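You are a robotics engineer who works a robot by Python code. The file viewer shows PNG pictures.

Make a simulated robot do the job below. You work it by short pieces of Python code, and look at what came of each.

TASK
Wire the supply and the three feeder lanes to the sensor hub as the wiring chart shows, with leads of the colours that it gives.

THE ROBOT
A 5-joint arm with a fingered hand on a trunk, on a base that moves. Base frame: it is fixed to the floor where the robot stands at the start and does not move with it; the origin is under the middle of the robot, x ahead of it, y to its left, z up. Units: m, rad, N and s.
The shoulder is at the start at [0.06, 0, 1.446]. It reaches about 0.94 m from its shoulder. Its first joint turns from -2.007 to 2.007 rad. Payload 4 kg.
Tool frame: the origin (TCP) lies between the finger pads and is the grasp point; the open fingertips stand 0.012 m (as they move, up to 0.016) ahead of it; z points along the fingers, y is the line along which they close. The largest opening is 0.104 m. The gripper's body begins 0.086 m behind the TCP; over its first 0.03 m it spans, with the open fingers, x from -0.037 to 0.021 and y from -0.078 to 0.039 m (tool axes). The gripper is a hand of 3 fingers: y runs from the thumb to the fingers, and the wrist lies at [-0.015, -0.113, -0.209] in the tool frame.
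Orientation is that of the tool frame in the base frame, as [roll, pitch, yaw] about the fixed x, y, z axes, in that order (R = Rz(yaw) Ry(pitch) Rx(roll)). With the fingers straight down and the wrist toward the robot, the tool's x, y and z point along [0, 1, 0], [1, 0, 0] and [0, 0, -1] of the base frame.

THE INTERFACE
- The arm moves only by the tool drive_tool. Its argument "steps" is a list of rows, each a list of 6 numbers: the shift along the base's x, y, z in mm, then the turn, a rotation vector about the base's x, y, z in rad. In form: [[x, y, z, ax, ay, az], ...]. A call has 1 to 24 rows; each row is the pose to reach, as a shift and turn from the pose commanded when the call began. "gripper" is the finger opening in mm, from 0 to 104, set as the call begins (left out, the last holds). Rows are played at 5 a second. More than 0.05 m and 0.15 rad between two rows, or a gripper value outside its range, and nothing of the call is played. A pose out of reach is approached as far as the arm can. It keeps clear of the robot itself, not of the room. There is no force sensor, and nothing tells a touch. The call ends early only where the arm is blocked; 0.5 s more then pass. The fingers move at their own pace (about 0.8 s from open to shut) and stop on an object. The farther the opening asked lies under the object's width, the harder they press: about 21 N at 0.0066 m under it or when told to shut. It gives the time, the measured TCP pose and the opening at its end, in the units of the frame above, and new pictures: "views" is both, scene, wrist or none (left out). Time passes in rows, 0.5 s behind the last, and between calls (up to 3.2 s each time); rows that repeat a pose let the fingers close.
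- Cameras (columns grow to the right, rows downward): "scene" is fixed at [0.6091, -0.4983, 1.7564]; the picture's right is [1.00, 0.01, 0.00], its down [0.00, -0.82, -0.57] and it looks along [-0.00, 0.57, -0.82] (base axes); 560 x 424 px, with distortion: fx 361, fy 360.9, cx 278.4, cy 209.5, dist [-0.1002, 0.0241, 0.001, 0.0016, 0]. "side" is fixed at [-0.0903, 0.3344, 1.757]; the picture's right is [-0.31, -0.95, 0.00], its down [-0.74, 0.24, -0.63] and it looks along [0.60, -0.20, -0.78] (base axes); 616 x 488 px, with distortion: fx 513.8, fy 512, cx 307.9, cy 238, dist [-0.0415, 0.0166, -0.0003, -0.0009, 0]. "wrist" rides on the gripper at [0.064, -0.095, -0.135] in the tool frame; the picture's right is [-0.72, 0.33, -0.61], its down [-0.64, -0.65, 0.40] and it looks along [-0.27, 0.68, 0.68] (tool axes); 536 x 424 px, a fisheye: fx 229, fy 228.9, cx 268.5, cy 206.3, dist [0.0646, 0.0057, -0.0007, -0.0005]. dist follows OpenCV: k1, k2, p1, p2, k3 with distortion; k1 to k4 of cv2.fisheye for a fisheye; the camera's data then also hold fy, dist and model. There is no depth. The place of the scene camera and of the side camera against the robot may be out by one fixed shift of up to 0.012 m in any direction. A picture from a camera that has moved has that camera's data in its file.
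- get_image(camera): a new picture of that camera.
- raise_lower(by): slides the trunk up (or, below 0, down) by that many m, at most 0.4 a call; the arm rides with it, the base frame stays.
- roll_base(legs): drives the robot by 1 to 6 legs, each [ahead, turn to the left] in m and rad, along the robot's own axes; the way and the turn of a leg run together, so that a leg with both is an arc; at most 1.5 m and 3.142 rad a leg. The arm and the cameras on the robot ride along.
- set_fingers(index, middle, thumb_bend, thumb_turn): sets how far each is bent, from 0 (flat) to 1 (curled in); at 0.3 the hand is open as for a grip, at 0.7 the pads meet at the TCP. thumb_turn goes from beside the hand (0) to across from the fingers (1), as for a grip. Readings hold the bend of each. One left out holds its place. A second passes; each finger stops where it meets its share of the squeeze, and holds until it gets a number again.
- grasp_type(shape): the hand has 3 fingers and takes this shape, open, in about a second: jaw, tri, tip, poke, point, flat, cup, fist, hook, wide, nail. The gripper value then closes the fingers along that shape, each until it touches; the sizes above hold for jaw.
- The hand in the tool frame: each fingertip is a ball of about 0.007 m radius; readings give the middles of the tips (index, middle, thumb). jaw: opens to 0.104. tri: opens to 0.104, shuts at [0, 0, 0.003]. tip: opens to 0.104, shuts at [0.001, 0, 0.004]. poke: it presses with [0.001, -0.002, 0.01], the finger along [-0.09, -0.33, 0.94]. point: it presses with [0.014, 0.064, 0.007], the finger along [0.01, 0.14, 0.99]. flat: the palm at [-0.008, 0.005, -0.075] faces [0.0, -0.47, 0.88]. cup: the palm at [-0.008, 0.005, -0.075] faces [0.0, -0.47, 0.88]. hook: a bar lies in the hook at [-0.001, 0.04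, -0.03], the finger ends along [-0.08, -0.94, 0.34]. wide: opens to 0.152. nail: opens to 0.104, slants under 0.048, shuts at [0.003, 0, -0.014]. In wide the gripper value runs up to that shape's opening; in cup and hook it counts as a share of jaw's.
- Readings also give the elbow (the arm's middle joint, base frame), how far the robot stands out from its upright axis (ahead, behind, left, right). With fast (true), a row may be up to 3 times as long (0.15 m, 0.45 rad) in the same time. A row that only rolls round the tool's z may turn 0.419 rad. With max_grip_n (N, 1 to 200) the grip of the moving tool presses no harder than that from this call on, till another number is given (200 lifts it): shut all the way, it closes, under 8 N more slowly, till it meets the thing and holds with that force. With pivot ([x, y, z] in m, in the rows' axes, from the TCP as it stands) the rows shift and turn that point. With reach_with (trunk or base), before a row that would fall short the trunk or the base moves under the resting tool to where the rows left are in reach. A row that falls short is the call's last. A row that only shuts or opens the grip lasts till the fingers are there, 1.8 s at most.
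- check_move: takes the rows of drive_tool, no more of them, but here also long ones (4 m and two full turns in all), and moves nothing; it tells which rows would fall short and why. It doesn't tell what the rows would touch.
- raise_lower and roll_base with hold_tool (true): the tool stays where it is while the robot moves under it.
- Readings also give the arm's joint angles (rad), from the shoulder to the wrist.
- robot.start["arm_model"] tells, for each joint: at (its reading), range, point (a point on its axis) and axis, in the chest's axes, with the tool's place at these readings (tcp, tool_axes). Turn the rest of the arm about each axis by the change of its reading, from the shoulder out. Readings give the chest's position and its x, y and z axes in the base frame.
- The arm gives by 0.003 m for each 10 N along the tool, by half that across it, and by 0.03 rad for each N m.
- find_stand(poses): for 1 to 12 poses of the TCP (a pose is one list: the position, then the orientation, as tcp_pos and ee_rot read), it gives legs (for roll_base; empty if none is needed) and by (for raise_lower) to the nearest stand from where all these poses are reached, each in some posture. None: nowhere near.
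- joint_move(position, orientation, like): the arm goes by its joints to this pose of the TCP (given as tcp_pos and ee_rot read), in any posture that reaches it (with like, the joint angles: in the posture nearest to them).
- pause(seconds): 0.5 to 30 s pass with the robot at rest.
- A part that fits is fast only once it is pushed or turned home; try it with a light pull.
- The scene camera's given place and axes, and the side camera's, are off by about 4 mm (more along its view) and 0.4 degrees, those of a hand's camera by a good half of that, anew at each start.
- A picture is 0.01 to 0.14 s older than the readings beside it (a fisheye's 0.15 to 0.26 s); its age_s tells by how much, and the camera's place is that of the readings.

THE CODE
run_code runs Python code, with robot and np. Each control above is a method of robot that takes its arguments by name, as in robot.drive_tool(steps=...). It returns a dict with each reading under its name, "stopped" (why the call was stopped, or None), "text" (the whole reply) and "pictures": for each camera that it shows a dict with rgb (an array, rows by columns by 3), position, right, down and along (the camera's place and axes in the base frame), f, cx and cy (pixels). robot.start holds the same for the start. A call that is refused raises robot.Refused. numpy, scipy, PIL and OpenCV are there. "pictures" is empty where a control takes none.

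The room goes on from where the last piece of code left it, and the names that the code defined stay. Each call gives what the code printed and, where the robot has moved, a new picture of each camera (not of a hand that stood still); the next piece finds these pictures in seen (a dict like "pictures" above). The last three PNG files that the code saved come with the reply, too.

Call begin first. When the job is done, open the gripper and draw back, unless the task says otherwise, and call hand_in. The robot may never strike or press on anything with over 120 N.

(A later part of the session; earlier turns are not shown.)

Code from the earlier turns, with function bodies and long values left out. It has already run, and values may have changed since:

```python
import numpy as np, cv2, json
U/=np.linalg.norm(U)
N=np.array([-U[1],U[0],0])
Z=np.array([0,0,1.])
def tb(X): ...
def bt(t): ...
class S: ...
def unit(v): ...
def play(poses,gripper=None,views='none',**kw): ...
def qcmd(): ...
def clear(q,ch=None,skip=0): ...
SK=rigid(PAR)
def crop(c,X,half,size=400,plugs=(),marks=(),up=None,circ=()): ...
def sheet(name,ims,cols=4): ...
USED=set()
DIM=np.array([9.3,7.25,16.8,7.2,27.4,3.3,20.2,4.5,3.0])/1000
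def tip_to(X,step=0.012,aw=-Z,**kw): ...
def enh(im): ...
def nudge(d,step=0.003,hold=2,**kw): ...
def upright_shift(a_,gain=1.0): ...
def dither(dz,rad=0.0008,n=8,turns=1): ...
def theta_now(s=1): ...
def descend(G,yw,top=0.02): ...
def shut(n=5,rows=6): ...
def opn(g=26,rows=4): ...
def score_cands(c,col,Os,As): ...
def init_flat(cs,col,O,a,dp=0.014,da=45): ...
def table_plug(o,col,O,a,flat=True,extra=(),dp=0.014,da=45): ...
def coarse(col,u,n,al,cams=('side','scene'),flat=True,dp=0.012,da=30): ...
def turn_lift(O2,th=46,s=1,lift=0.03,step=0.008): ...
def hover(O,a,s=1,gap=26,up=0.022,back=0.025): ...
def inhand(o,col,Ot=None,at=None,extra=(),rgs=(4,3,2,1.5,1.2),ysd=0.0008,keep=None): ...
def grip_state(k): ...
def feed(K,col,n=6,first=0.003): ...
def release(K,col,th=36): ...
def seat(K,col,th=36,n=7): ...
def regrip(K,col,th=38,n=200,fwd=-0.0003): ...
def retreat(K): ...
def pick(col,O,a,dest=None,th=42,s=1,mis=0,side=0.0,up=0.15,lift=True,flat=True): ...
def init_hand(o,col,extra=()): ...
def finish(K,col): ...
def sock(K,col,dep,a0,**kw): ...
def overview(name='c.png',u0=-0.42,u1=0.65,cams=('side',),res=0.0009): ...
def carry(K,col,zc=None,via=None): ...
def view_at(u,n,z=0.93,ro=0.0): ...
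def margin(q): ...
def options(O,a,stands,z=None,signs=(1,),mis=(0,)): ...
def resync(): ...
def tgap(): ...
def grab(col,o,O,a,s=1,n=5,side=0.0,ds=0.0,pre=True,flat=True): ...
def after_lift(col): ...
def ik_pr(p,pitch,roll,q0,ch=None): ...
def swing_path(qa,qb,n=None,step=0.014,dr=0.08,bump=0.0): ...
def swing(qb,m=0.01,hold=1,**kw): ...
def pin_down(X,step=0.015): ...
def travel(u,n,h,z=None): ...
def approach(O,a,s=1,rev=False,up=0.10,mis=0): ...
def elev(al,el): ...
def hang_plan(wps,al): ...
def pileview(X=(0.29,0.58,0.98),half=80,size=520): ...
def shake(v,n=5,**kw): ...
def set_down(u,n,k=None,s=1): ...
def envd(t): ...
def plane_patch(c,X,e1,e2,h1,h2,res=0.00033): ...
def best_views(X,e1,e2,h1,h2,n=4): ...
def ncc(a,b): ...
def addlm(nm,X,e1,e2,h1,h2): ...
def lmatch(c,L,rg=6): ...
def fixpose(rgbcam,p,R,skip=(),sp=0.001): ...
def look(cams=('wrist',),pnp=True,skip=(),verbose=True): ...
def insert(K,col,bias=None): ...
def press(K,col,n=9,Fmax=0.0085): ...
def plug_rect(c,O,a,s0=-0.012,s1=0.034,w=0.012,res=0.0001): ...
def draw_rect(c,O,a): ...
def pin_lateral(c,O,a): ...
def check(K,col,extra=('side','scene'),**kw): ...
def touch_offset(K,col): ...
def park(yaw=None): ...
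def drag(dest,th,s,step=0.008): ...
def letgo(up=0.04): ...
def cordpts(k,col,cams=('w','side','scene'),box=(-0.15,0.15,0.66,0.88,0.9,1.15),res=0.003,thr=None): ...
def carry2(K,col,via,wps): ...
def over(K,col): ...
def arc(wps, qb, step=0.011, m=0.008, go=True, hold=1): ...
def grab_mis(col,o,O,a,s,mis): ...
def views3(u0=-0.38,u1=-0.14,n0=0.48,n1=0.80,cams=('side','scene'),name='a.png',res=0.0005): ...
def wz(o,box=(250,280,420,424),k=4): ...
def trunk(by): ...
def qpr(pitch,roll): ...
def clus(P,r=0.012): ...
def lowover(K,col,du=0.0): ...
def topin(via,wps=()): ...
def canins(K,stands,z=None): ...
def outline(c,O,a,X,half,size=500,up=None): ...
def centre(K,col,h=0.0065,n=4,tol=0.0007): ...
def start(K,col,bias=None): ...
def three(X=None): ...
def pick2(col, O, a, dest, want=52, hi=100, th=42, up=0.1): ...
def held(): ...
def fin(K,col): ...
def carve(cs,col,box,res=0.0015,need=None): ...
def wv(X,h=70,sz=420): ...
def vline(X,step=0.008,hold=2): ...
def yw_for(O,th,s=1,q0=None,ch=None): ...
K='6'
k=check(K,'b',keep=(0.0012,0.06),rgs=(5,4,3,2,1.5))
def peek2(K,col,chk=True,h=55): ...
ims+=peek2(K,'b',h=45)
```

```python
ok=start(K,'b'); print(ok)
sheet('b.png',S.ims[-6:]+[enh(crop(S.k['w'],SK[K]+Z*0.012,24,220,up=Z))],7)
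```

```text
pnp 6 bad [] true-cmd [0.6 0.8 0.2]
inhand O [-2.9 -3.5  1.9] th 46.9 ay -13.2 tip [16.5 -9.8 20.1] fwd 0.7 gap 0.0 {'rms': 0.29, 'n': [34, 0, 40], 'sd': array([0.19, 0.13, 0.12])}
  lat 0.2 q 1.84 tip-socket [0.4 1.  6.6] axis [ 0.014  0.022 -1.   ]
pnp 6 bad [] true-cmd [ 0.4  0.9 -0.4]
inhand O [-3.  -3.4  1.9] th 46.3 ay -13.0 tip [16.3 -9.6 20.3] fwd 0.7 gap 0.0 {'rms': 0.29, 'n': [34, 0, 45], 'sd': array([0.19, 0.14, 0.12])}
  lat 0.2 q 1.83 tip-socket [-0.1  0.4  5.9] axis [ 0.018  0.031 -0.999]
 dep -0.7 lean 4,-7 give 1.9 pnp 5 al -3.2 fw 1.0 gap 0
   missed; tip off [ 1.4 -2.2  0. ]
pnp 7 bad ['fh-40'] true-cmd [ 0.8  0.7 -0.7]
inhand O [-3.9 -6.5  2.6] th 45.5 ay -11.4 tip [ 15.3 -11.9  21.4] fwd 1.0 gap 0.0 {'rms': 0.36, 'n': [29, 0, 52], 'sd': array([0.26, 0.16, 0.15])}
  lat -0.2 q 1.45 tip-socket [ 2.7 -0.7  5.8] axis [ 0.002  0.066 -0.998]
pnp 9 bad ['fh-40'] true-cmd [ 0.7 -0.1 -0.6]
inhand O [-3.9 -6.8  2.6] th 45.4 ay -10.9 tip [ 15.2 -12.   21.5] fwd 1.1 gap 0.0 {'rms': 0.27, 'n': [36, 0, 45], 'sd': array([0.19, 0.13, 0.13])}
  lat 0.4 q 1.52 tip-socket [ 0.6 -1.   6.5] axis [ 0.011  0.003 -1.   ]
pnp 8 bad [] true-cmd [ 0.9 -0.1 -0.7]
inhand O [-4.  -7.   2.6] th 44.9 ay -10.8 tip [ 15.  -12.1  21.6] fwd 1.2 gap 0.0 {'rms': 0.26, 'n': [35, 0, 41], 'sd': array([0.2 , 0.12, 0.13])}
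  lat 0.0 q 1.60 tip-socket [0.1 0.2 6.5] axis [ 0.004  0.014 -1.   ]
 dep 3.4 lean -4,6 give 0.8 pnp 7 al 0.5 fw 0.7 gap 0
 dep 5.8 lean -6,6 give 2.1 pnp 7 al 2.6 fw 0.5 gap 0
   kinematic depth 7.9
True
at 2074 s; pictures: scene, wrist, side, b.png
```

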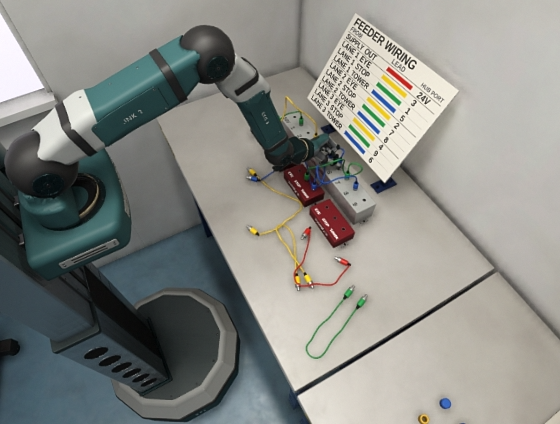

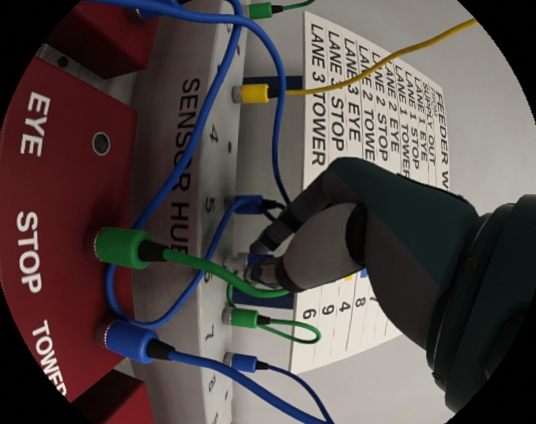

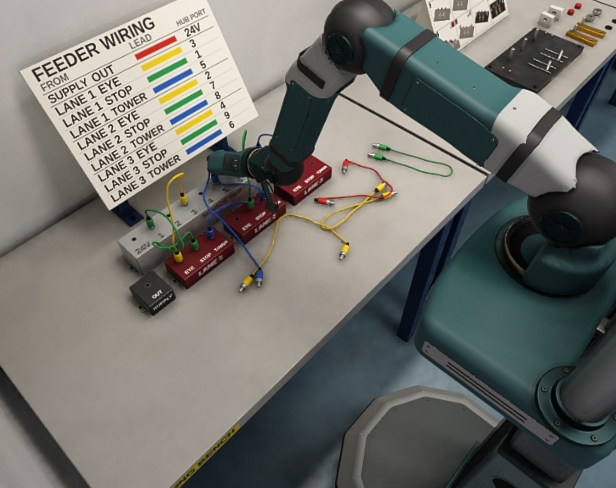

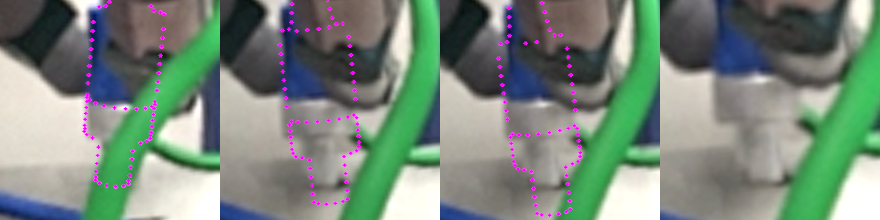

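```python
k=S.k
ims=[enh(crop(k['w'],SK[K]+Z*0.012,26,450,up=Z,circ=[(SK[K],0.0045)])),enh(crop(k['scene'],SK[K]+Z*0.012,13,450,up=Z,circ=[(SK[K],0.0045)]))]
S.loaded=False; nudge(Z*0.010,hold=3); held(); k=check(K,'b',keep=(0.0015,0.06),rgs=(5,4,3,2,1.5))
ims+=outline(k['w'],*S.plug,SK[K]+Z*0.02,34,450,up=Z)+outline(k['scene'],*S.plug,SK[K]+Z*0.02,14,450,up=Z)
sheet('a.png',ims,3); print(tgap(),S.r['fingertips'])
```

```text
pnp 8 bad [] true-cmd [ 0.4  0.6 -0.2]
inhand O [-4.4 -6.1  2. ] th 45.8 ay -10.8 tip [ 14.9 -11.2  20.8] fwd 0.0 gap 0.0 {'rms': 0.3, 'n': [27, 0, 51], 'sd': array([0.29, 0.17, 0.18])}
  lat 0.4 q 1.70 tip-socket [-1.1  1.   7.5] axis [ 0.004  0.001 -1.   ]
0.006199999999999999 [[0.0012, 0.0053, 0.0048], [-0.0079, -0.0031, -0.0548], [-0.004, -0.0154, 0.005]]
at 2077 s; pictures: scene, wrist, side, a.png
```

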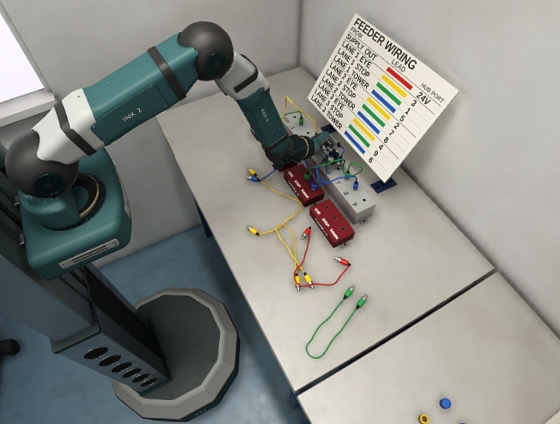

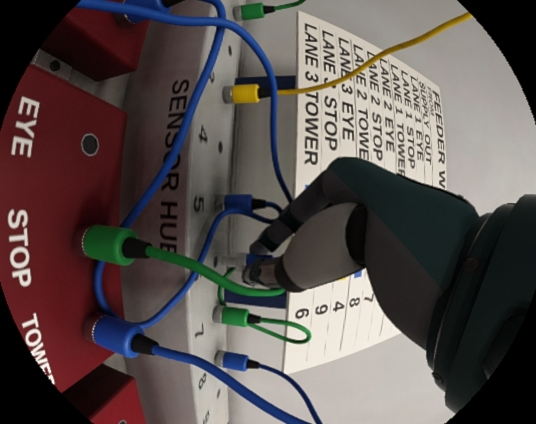

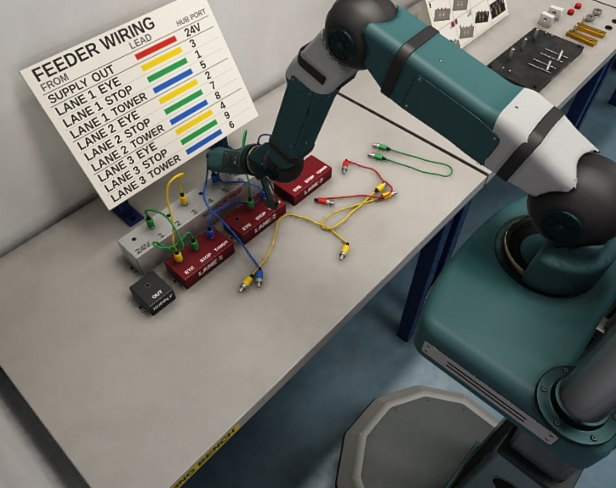

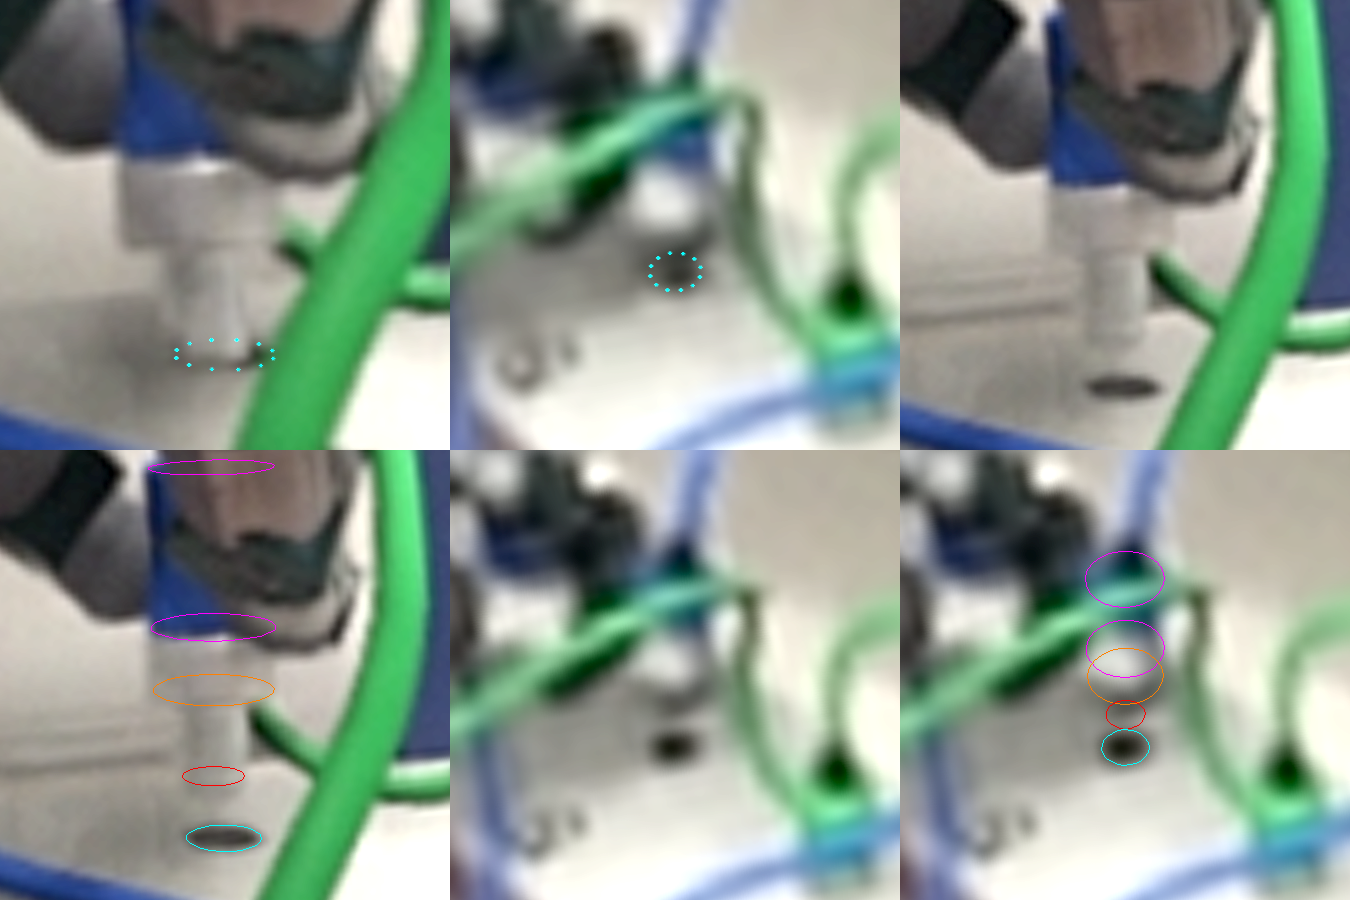

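```python
def zoomK(K,k=None,h=26,sz=400):
    k=k or look(('wrist','side','scene'),skip=(K,),verbose=False); S.k=k; S.e=k['p']-S.pc
    print('give %.1f'%(S.e[2]*1000),np.round(tb(S.e)[:2]*1000,1))
    return enh(crop(k['w'],SK[K]+Z*0.012,h,sz,up=Z,circ=[(SK[K],0.0045)],marks=[SK[K]+Z*(DIM[4]-DIM[0]-d_)-unit(np.r_[(SK[K]-k['w']['position'])[:2],0])*0.0073 for d_ in (0,0.005,0.01)]))
ims=[]
nudge(np.r_[-S.d[:2],0]-Z*0.003,hold=3); ims.append(zoomK(K))
nudge(-Z*0.0025,hold=1); S.loaded=True; dither(0.0016,0.0008); ims.append(zoomK(K)); dither(0.002,0.0007); ims.append(zoomK(K))
sheet('a.png',ims,3)
```

```text
give -0.1 [0.8 0.8]
give -0.3 [0.4 0.9]
give 0.7 [0.5 0.3]
at 2090 s; pictures: scene, wrist, side, a.png
```

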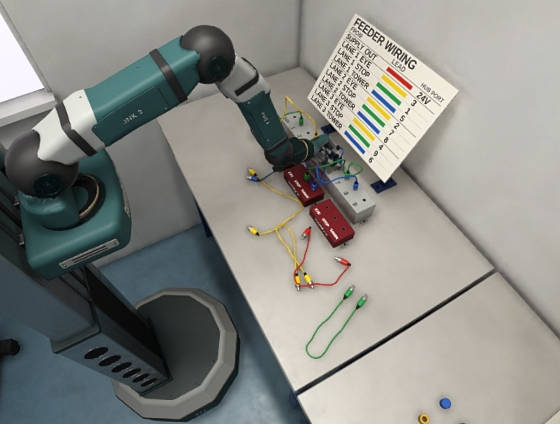

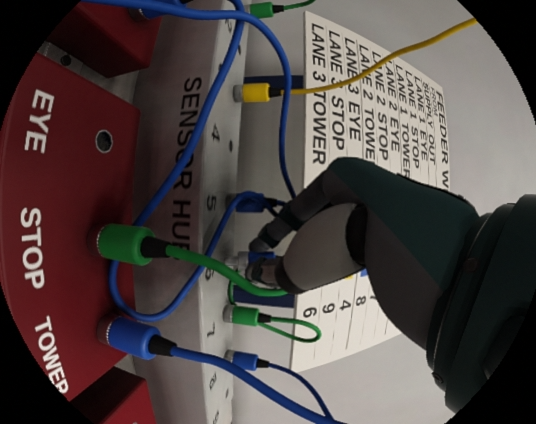

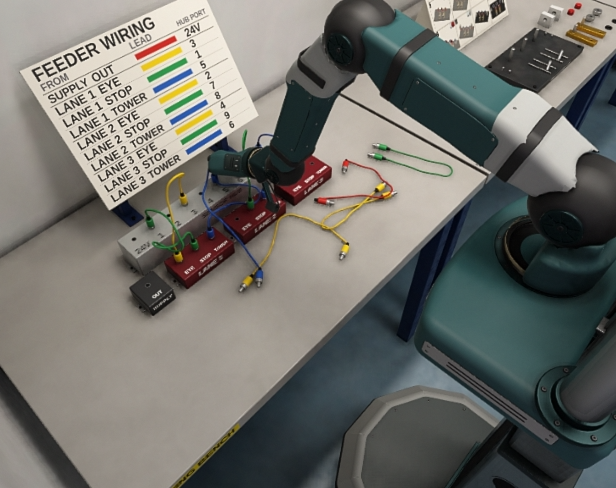

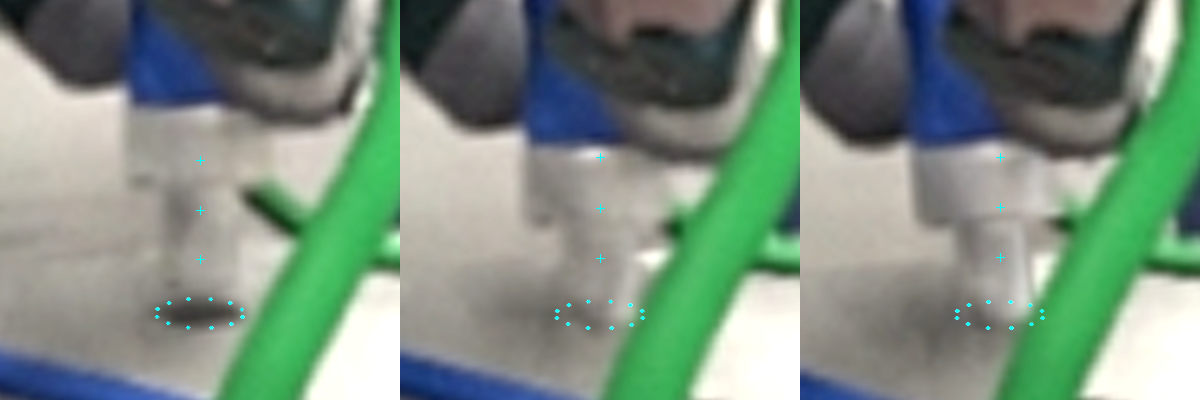

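```python
k=S.k
def big(c,X,h,sz=600,marks=()):
    im=crop(c,X,h,sz,up=Z); im=cv2.normalize(im,None,0,255,cv2.NORM_MINMAX); 
    m=crop(c,X,h,sz,up=Z,circ=[(SK[K],0.0045)],marks=marks); d=(m!=crop(c,X,h,sz,up=Z)).any(-1); im[d]=m[d]; return im
ims=[big(k['scene'],SK[K]+Z*0.008,9,marks=[SK[K]+Z*0.0106,SK[K]+Z*0.018]),big(k['w'],SK[K]+Z*0.006,14)]
sheet('a.png',ims,2); print(tb(k['w']['position']),S.r['fingertips'])
ft=np.array(k['r']['fingertips']); print('tips',np.round((tb(k['p']+ft@k['R'].T)-tb(SK[K]))*1000,1))
```

```text
[0.135  0.63   0.9822] [[0.002, 0.0073, 0.0053], [-0.0085, -0.0034, -0.0572], [-0.0055, -0.0126, 0.0038]]
tips [[-11.4   9.   22.6]
 [-25.3 -31.3  70.7]
 [  5.6  -3.6  25. ]]
at 2090 s; pictures: a.png
```

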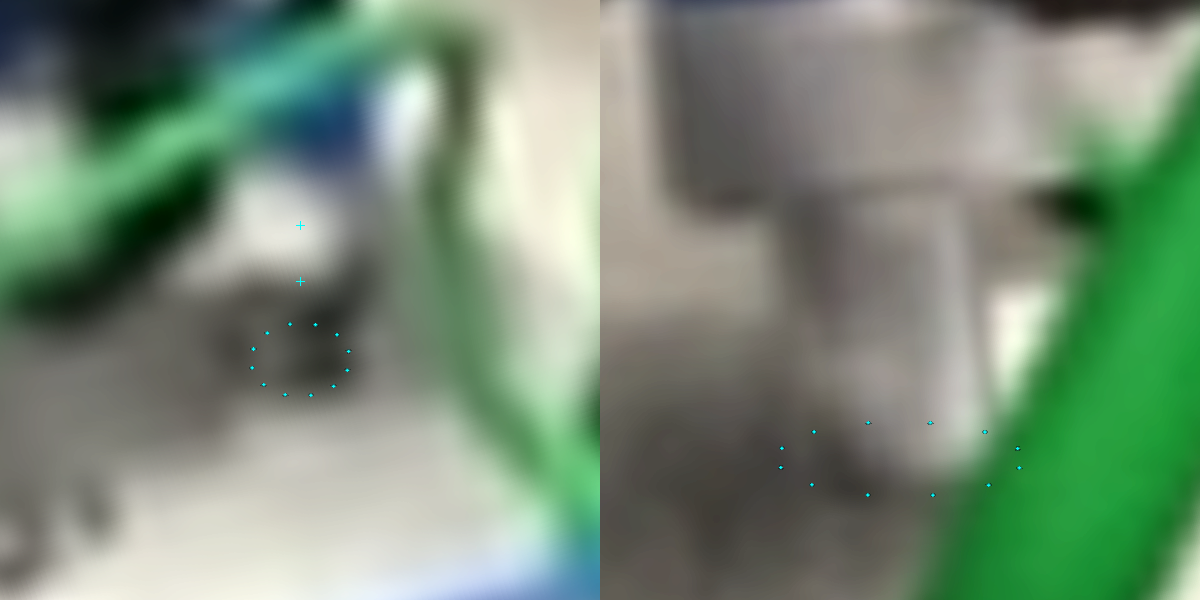

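```python
S.loaded=False; ims=[]
nudge(Z*0.005,hold=1); nudge(N*0.0024+U*0.0002,hold=3); ims.append(zoomK(K)); sc1=big(S.k['scene'],SK[K]+Z*0.008,9,400)
S.loaded=True; dither(0.0025,0.0006); ims.append(zoomK(K)); dither(0.002,0.0007); ims.append(zoomK(K))
sheet('a.png',ims+[sc1,big(S.k['scene'],SK[K]+Z*0.008,9,400)],5)
```

```text
give -0.5 [0.2 0.5]
give -0.3 [0.3 0.3]
give -0.0 [0.6 0. ]
at 2098 s; pictures: scene, wrist, side, a.png
```

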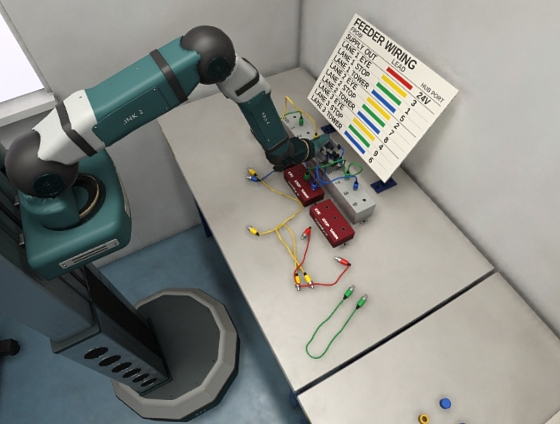

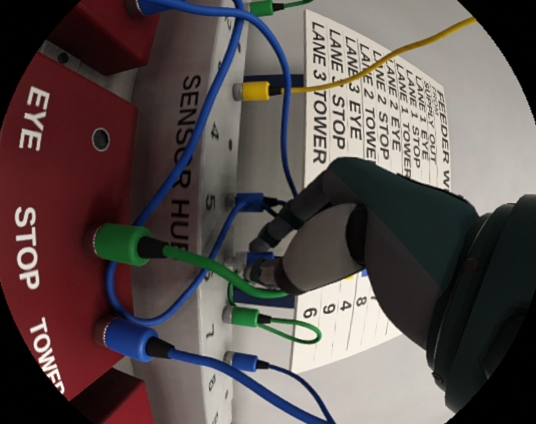

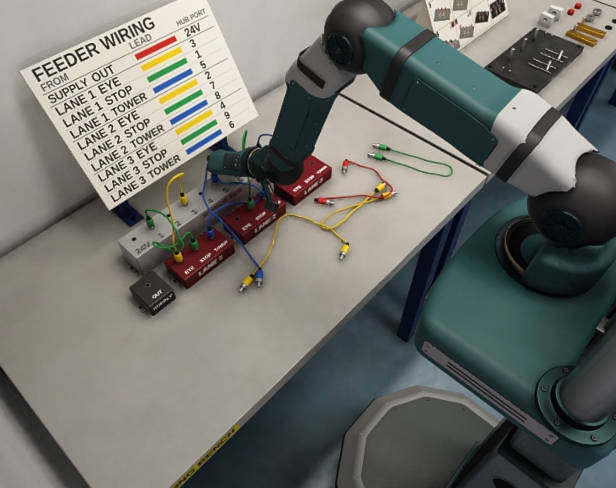

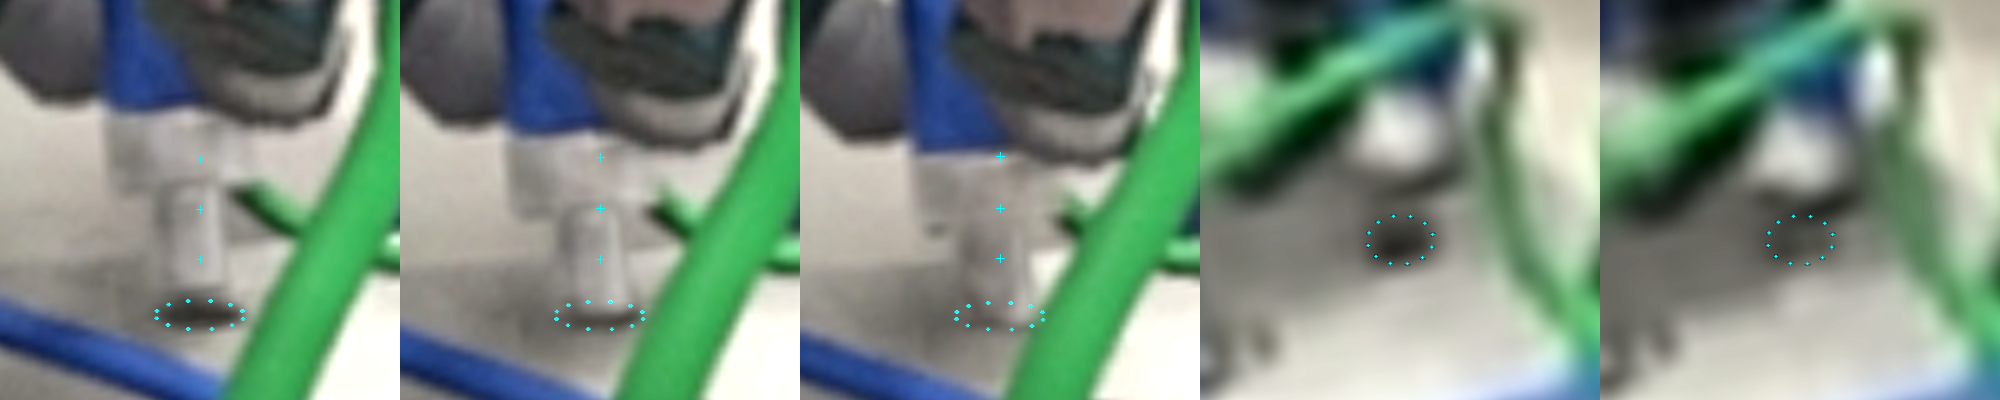

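```python
ims=[]
for i in range(3):
    if i<2: nudge(U*0.001-N*0.0003,hold=0)
    dither(0.0016,0.0006); ims.append(zoomK(K))
sheet('a.png',ims+[big(S.k['scene'],SK[K]+Z*0.008,9,400)],5); print(tgap())
```

```text
give 0.4 [-0.   0.7]
give 1.6 [-1.3  1.4]
give 2.4 [-1.5  1.3]
0.0025000000000000005
at 2107 s; pictures: scene, wrist, side, a.png
```

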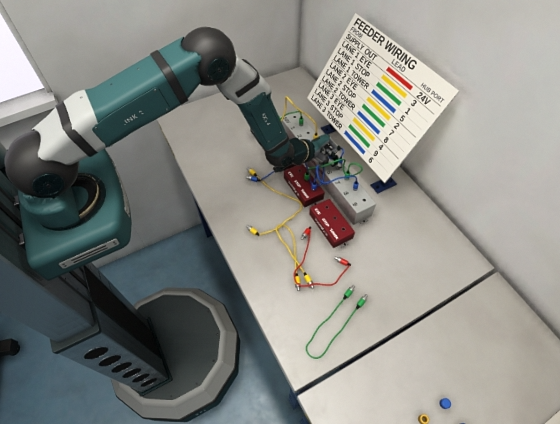

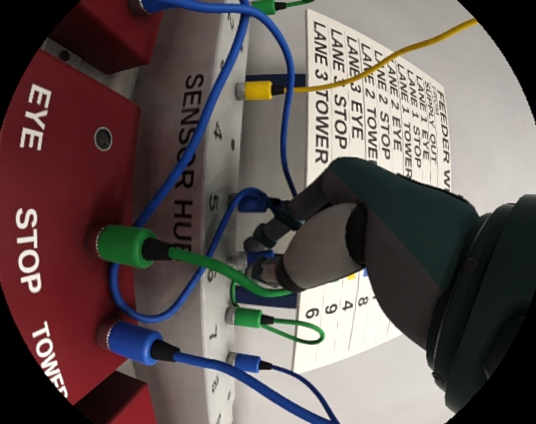

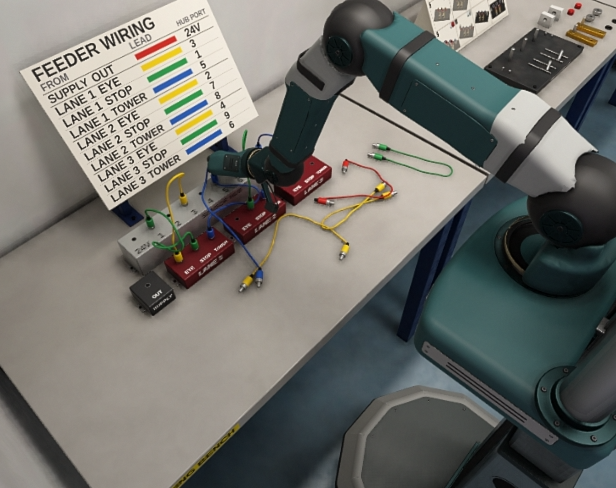

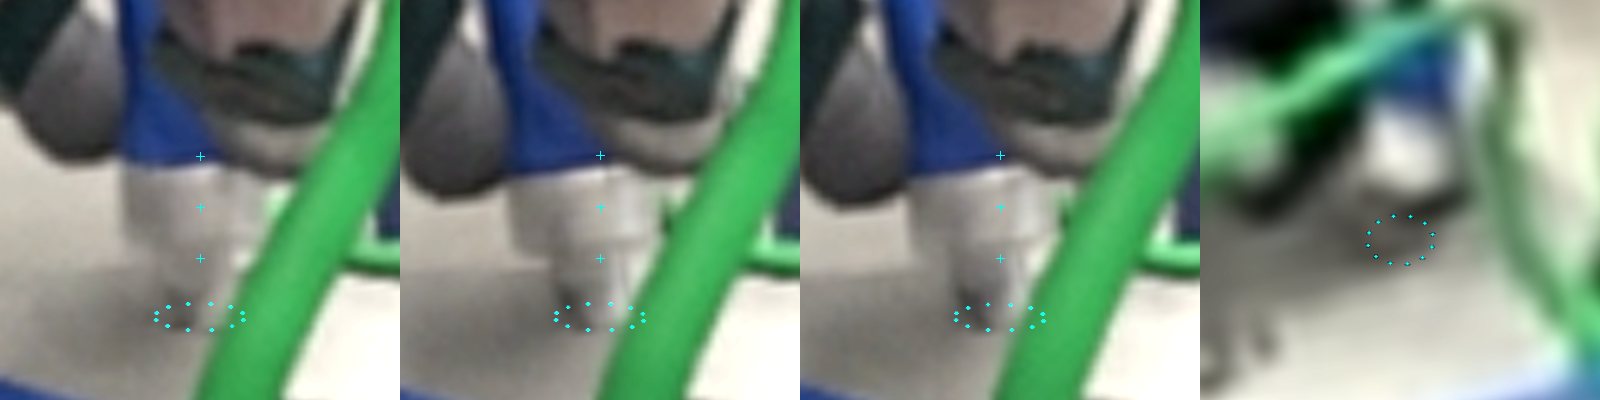

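```python
ims=[]; scs=[]
for i in range(3):
    nudge(U*0.0007-N*0.0011,hold=0); dither(0.0001,0.0005); ims.append(zoomK(K)); scs.append(big(S.k['scene'],SK[K]+Z*0.012,11,400,marks=[SK[K]+Z*0.03]))
sheet('a.png',ims+scs,3); print(tgap())
```

```text
give 2.0 [-1.5  1.4]
give 1.6 [-1.8  1.7]
give 1.8 [-2.3  2.1]
0.0026
at 2116 s; pictures: scene, wrist, side, a.png
```

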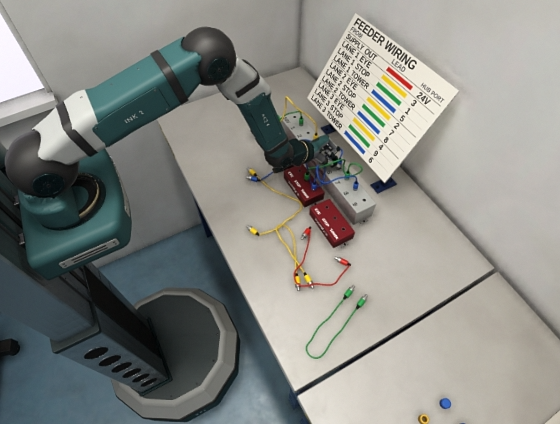

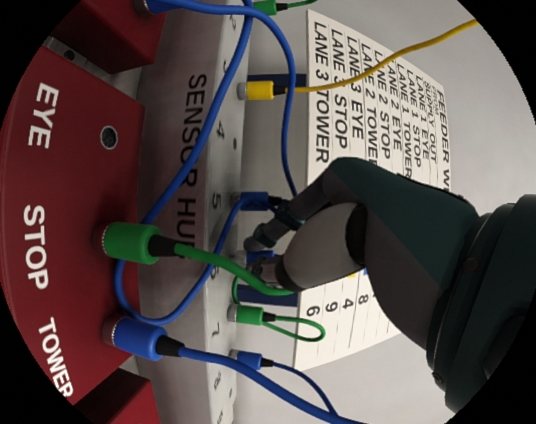

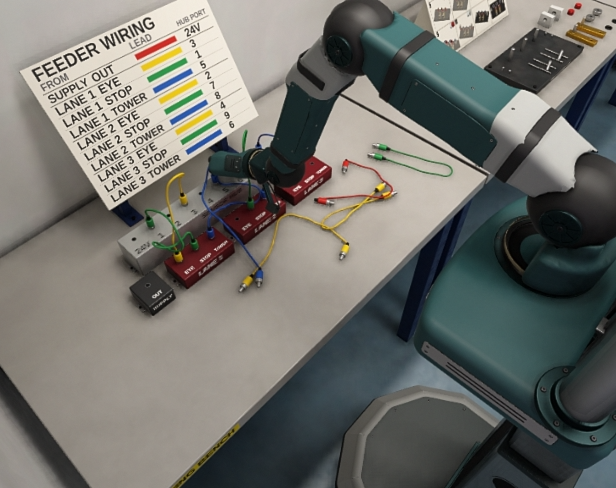

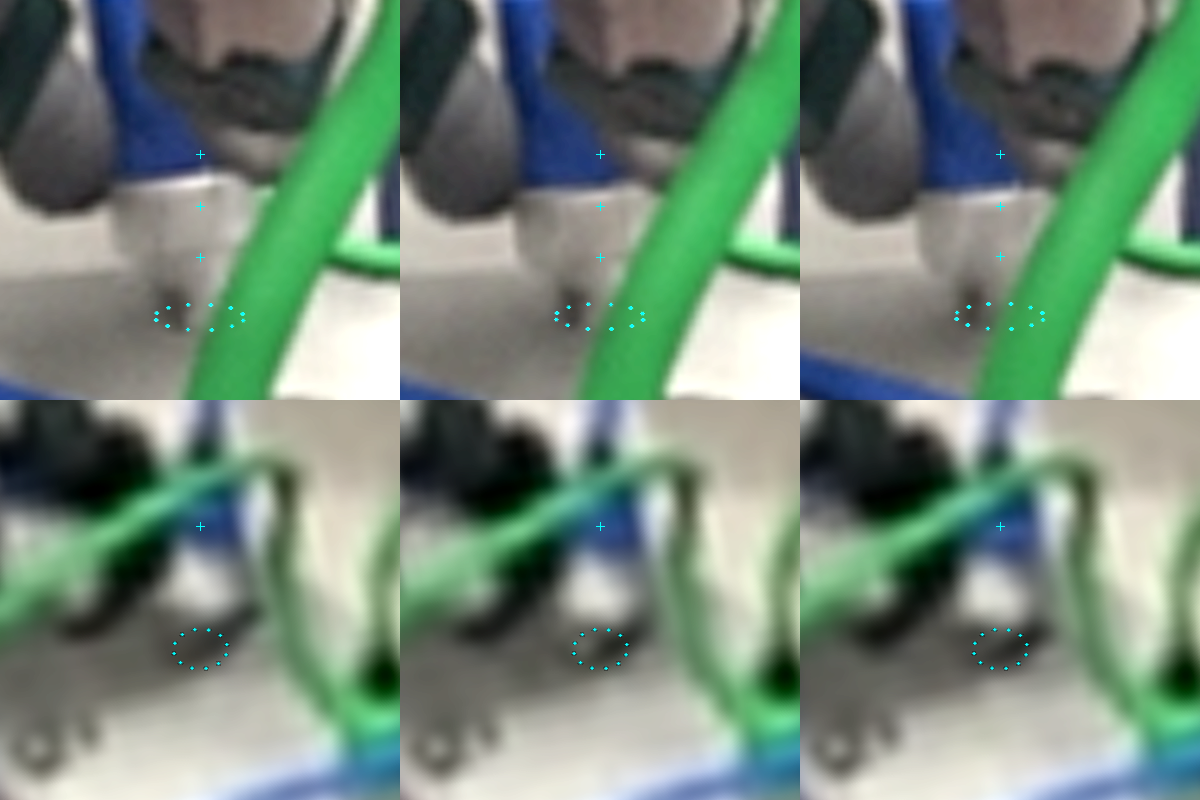

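```python
nudge(U*0.0011-N*0.0006,hold=0); dither(0.0012,0.0005); ims=[zoomK(K),big(S.k['scene'],SK[K]+Z*0.012,11,400,marks=[SK[K]+Z*0.03])]; print(tgap())
S.ims=[]; S.dep=0.0042; S.plug=(SK[K]+Z*(DIM[4]-S.dep),-Z)
release(K,'b'); ims.append(zoomK(K,S.k)); ims.append(cv2.resize(S.ims[-1],(400,400)))
sheet('a.png',ims,4)
```

```text
give 2.8 [-2.1  2.5]
0.003299999999999999
 dep 3.8 lean -4,7 give -0.7 pnp 15 al 16.5 fw -0.0 gap 25
give -0.7 [0.7 0.1]
at 2124 s; pictures: scene, wrist, side, a.png
```

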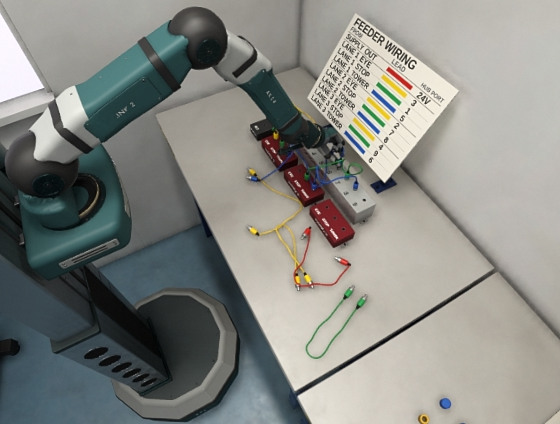

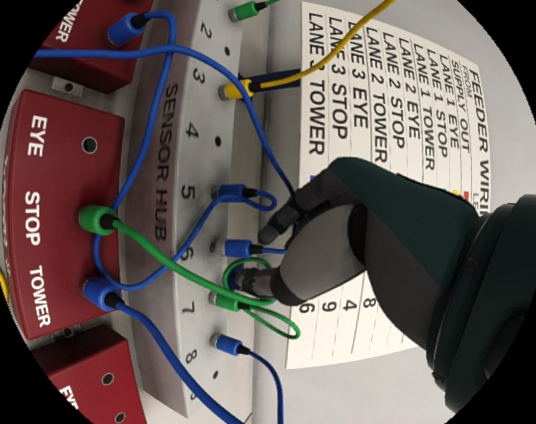

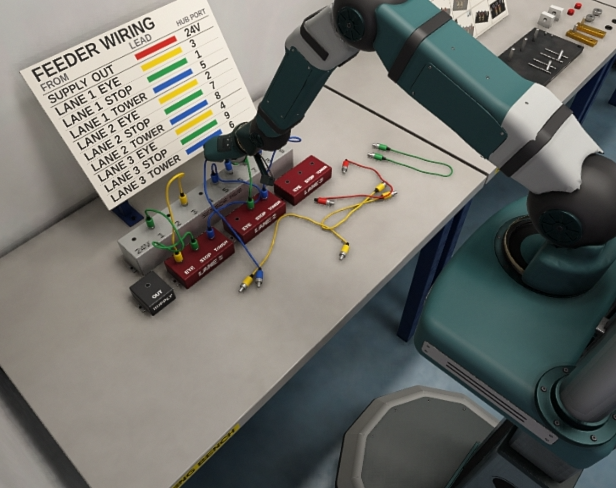

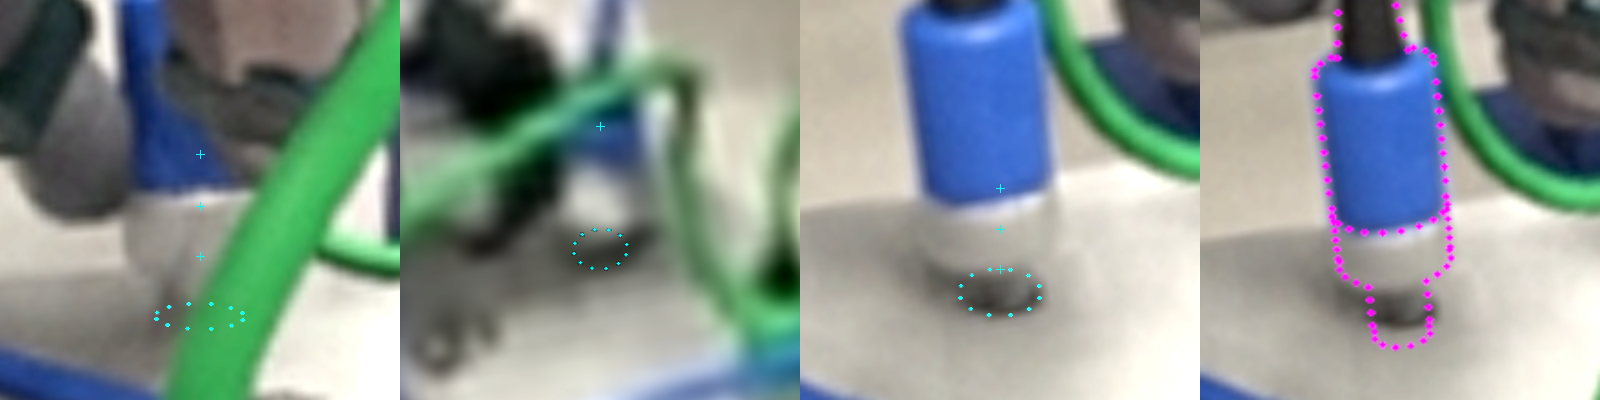

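```python
S.ims=[]
regrip(K,'b'); press(K,'b'); release(K,'b')
ims=[S.ims[i] for i in np.linspace(0,len(S.ims)-1,6).round().astype(int)]
sheet('b.png',ims+[enh(crop(S.k['w'],SK[K]+Z*0.012,24,220,up=Z))],7)
```

```text
dep 4.0 lean -4,9 give -1.0 pnp 13 al 2.4 fw -0.8 gap 23
shut gap 0.0047
 dep 3.7 lean -2,6 give -1.0 pnp 13 al 1.9 fw -0.1 gap 5
 dep 3.7 lean -2,4 give -0.3 pnp 11 al 1.8 fw -0.1 gap 5
 dep 3.6 lean -1,3 give 1.3 pnp 12 al 0.9 fw -0.2 gap 5
 dep 4.7 lean -1,3 give 2.7 pnp 11 al 1.4 fw 0.6 gap 5
 dep 5.1 lean -1,1 give 3.7 pnp 11 al 0.8 fw 0.0 gap 5
 dep 5.6 lean -1,0 give 4.8 pnp 10 al 1.1 fw -0.2 gap 5
 dep 6.0 lean -1,1 give 6.1 pnp 10 al 0.8 fw -0.2 gap 5
 dep 8.5 lean -1,-1 give 5.5 pnp 8 al 0.7 fw -0.4 gap 5
 dep 9.6 lean -2,-0 give 6.3 pnp 8 al 0.5 fw -0.6 gap 5
 dep 10.1 lean -0,0 give 7.6 pnp 8 al 0.4 fw -0.4 gap 5
 dep 11.0 lean 1,7 give -0.2 pnp 14 al 25.0 fw 1.6 gap 27
at 2160 s; pictures: scene, wrist, side, b.png
```

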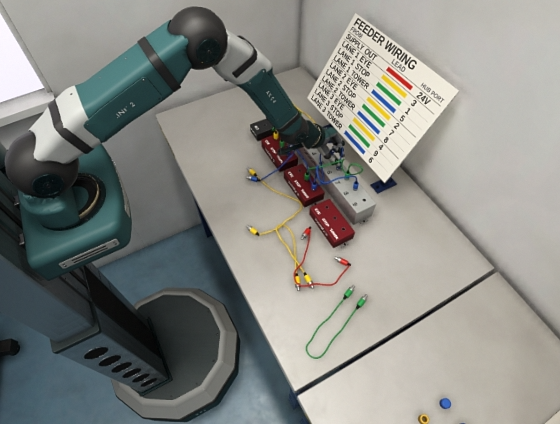

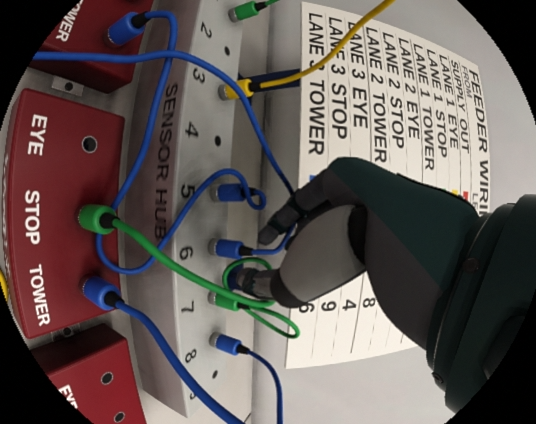

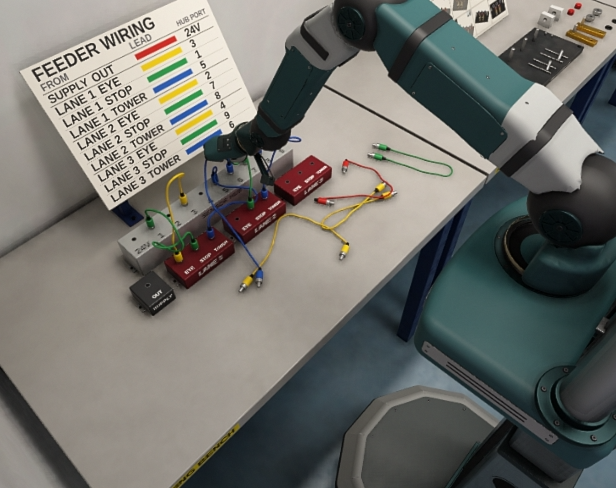

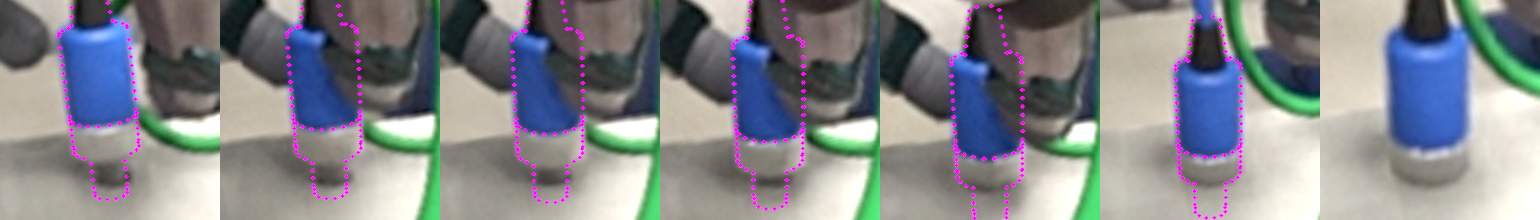

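```python
USED.add(K); nudge(Z*0.003-S.Rc[:,2]*0.045,step=0.008,hold=1); ims=three()
nudge(Z*0.03-N*0.04,step=0.01,hold=2); ims+=three(); sheet('a.png',ims,3); S.K=None
```

```text
at 2165 s; pictures: scene, wrist, side, a.png
```

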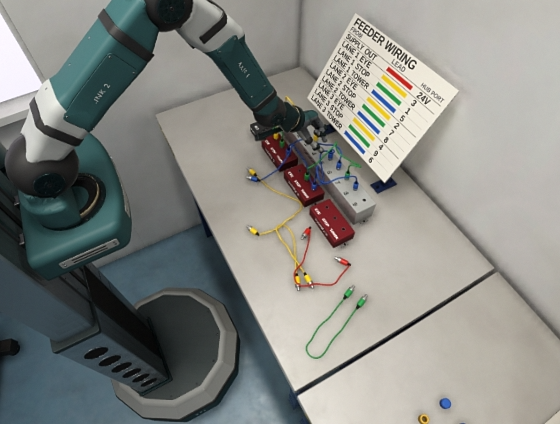

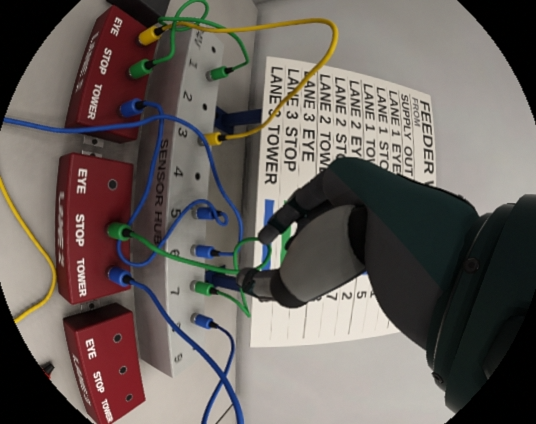

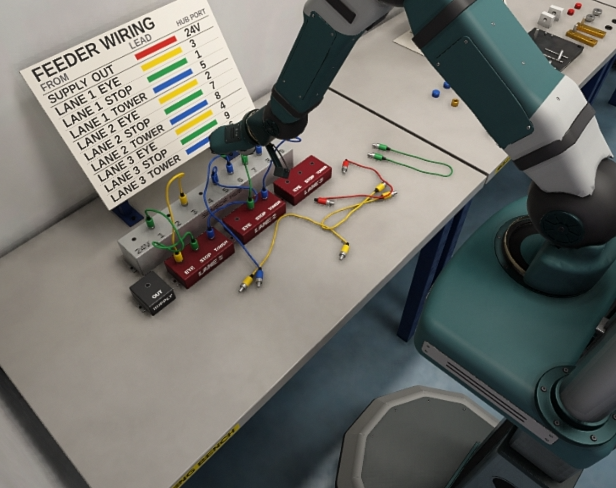

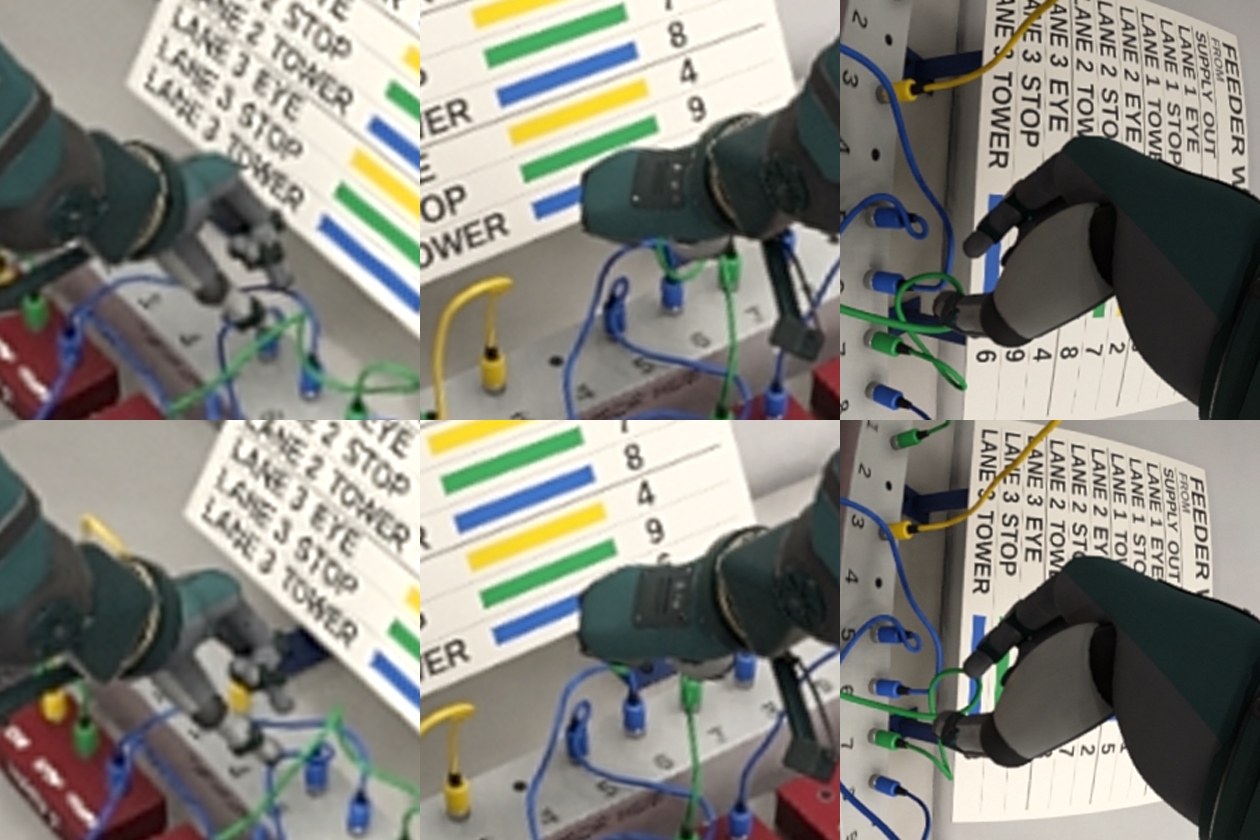

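```python
import inspect
print(tb(S.pc)); nudge(-N*0.08+Z*0.04,step=0.02,hold=0); park(-0.3); overview(cams=('side','scene'))
```

```text
[0.1596 0.7405 1.0402]
at 2167 s; pictures: scene, wrist, side, c.png
```

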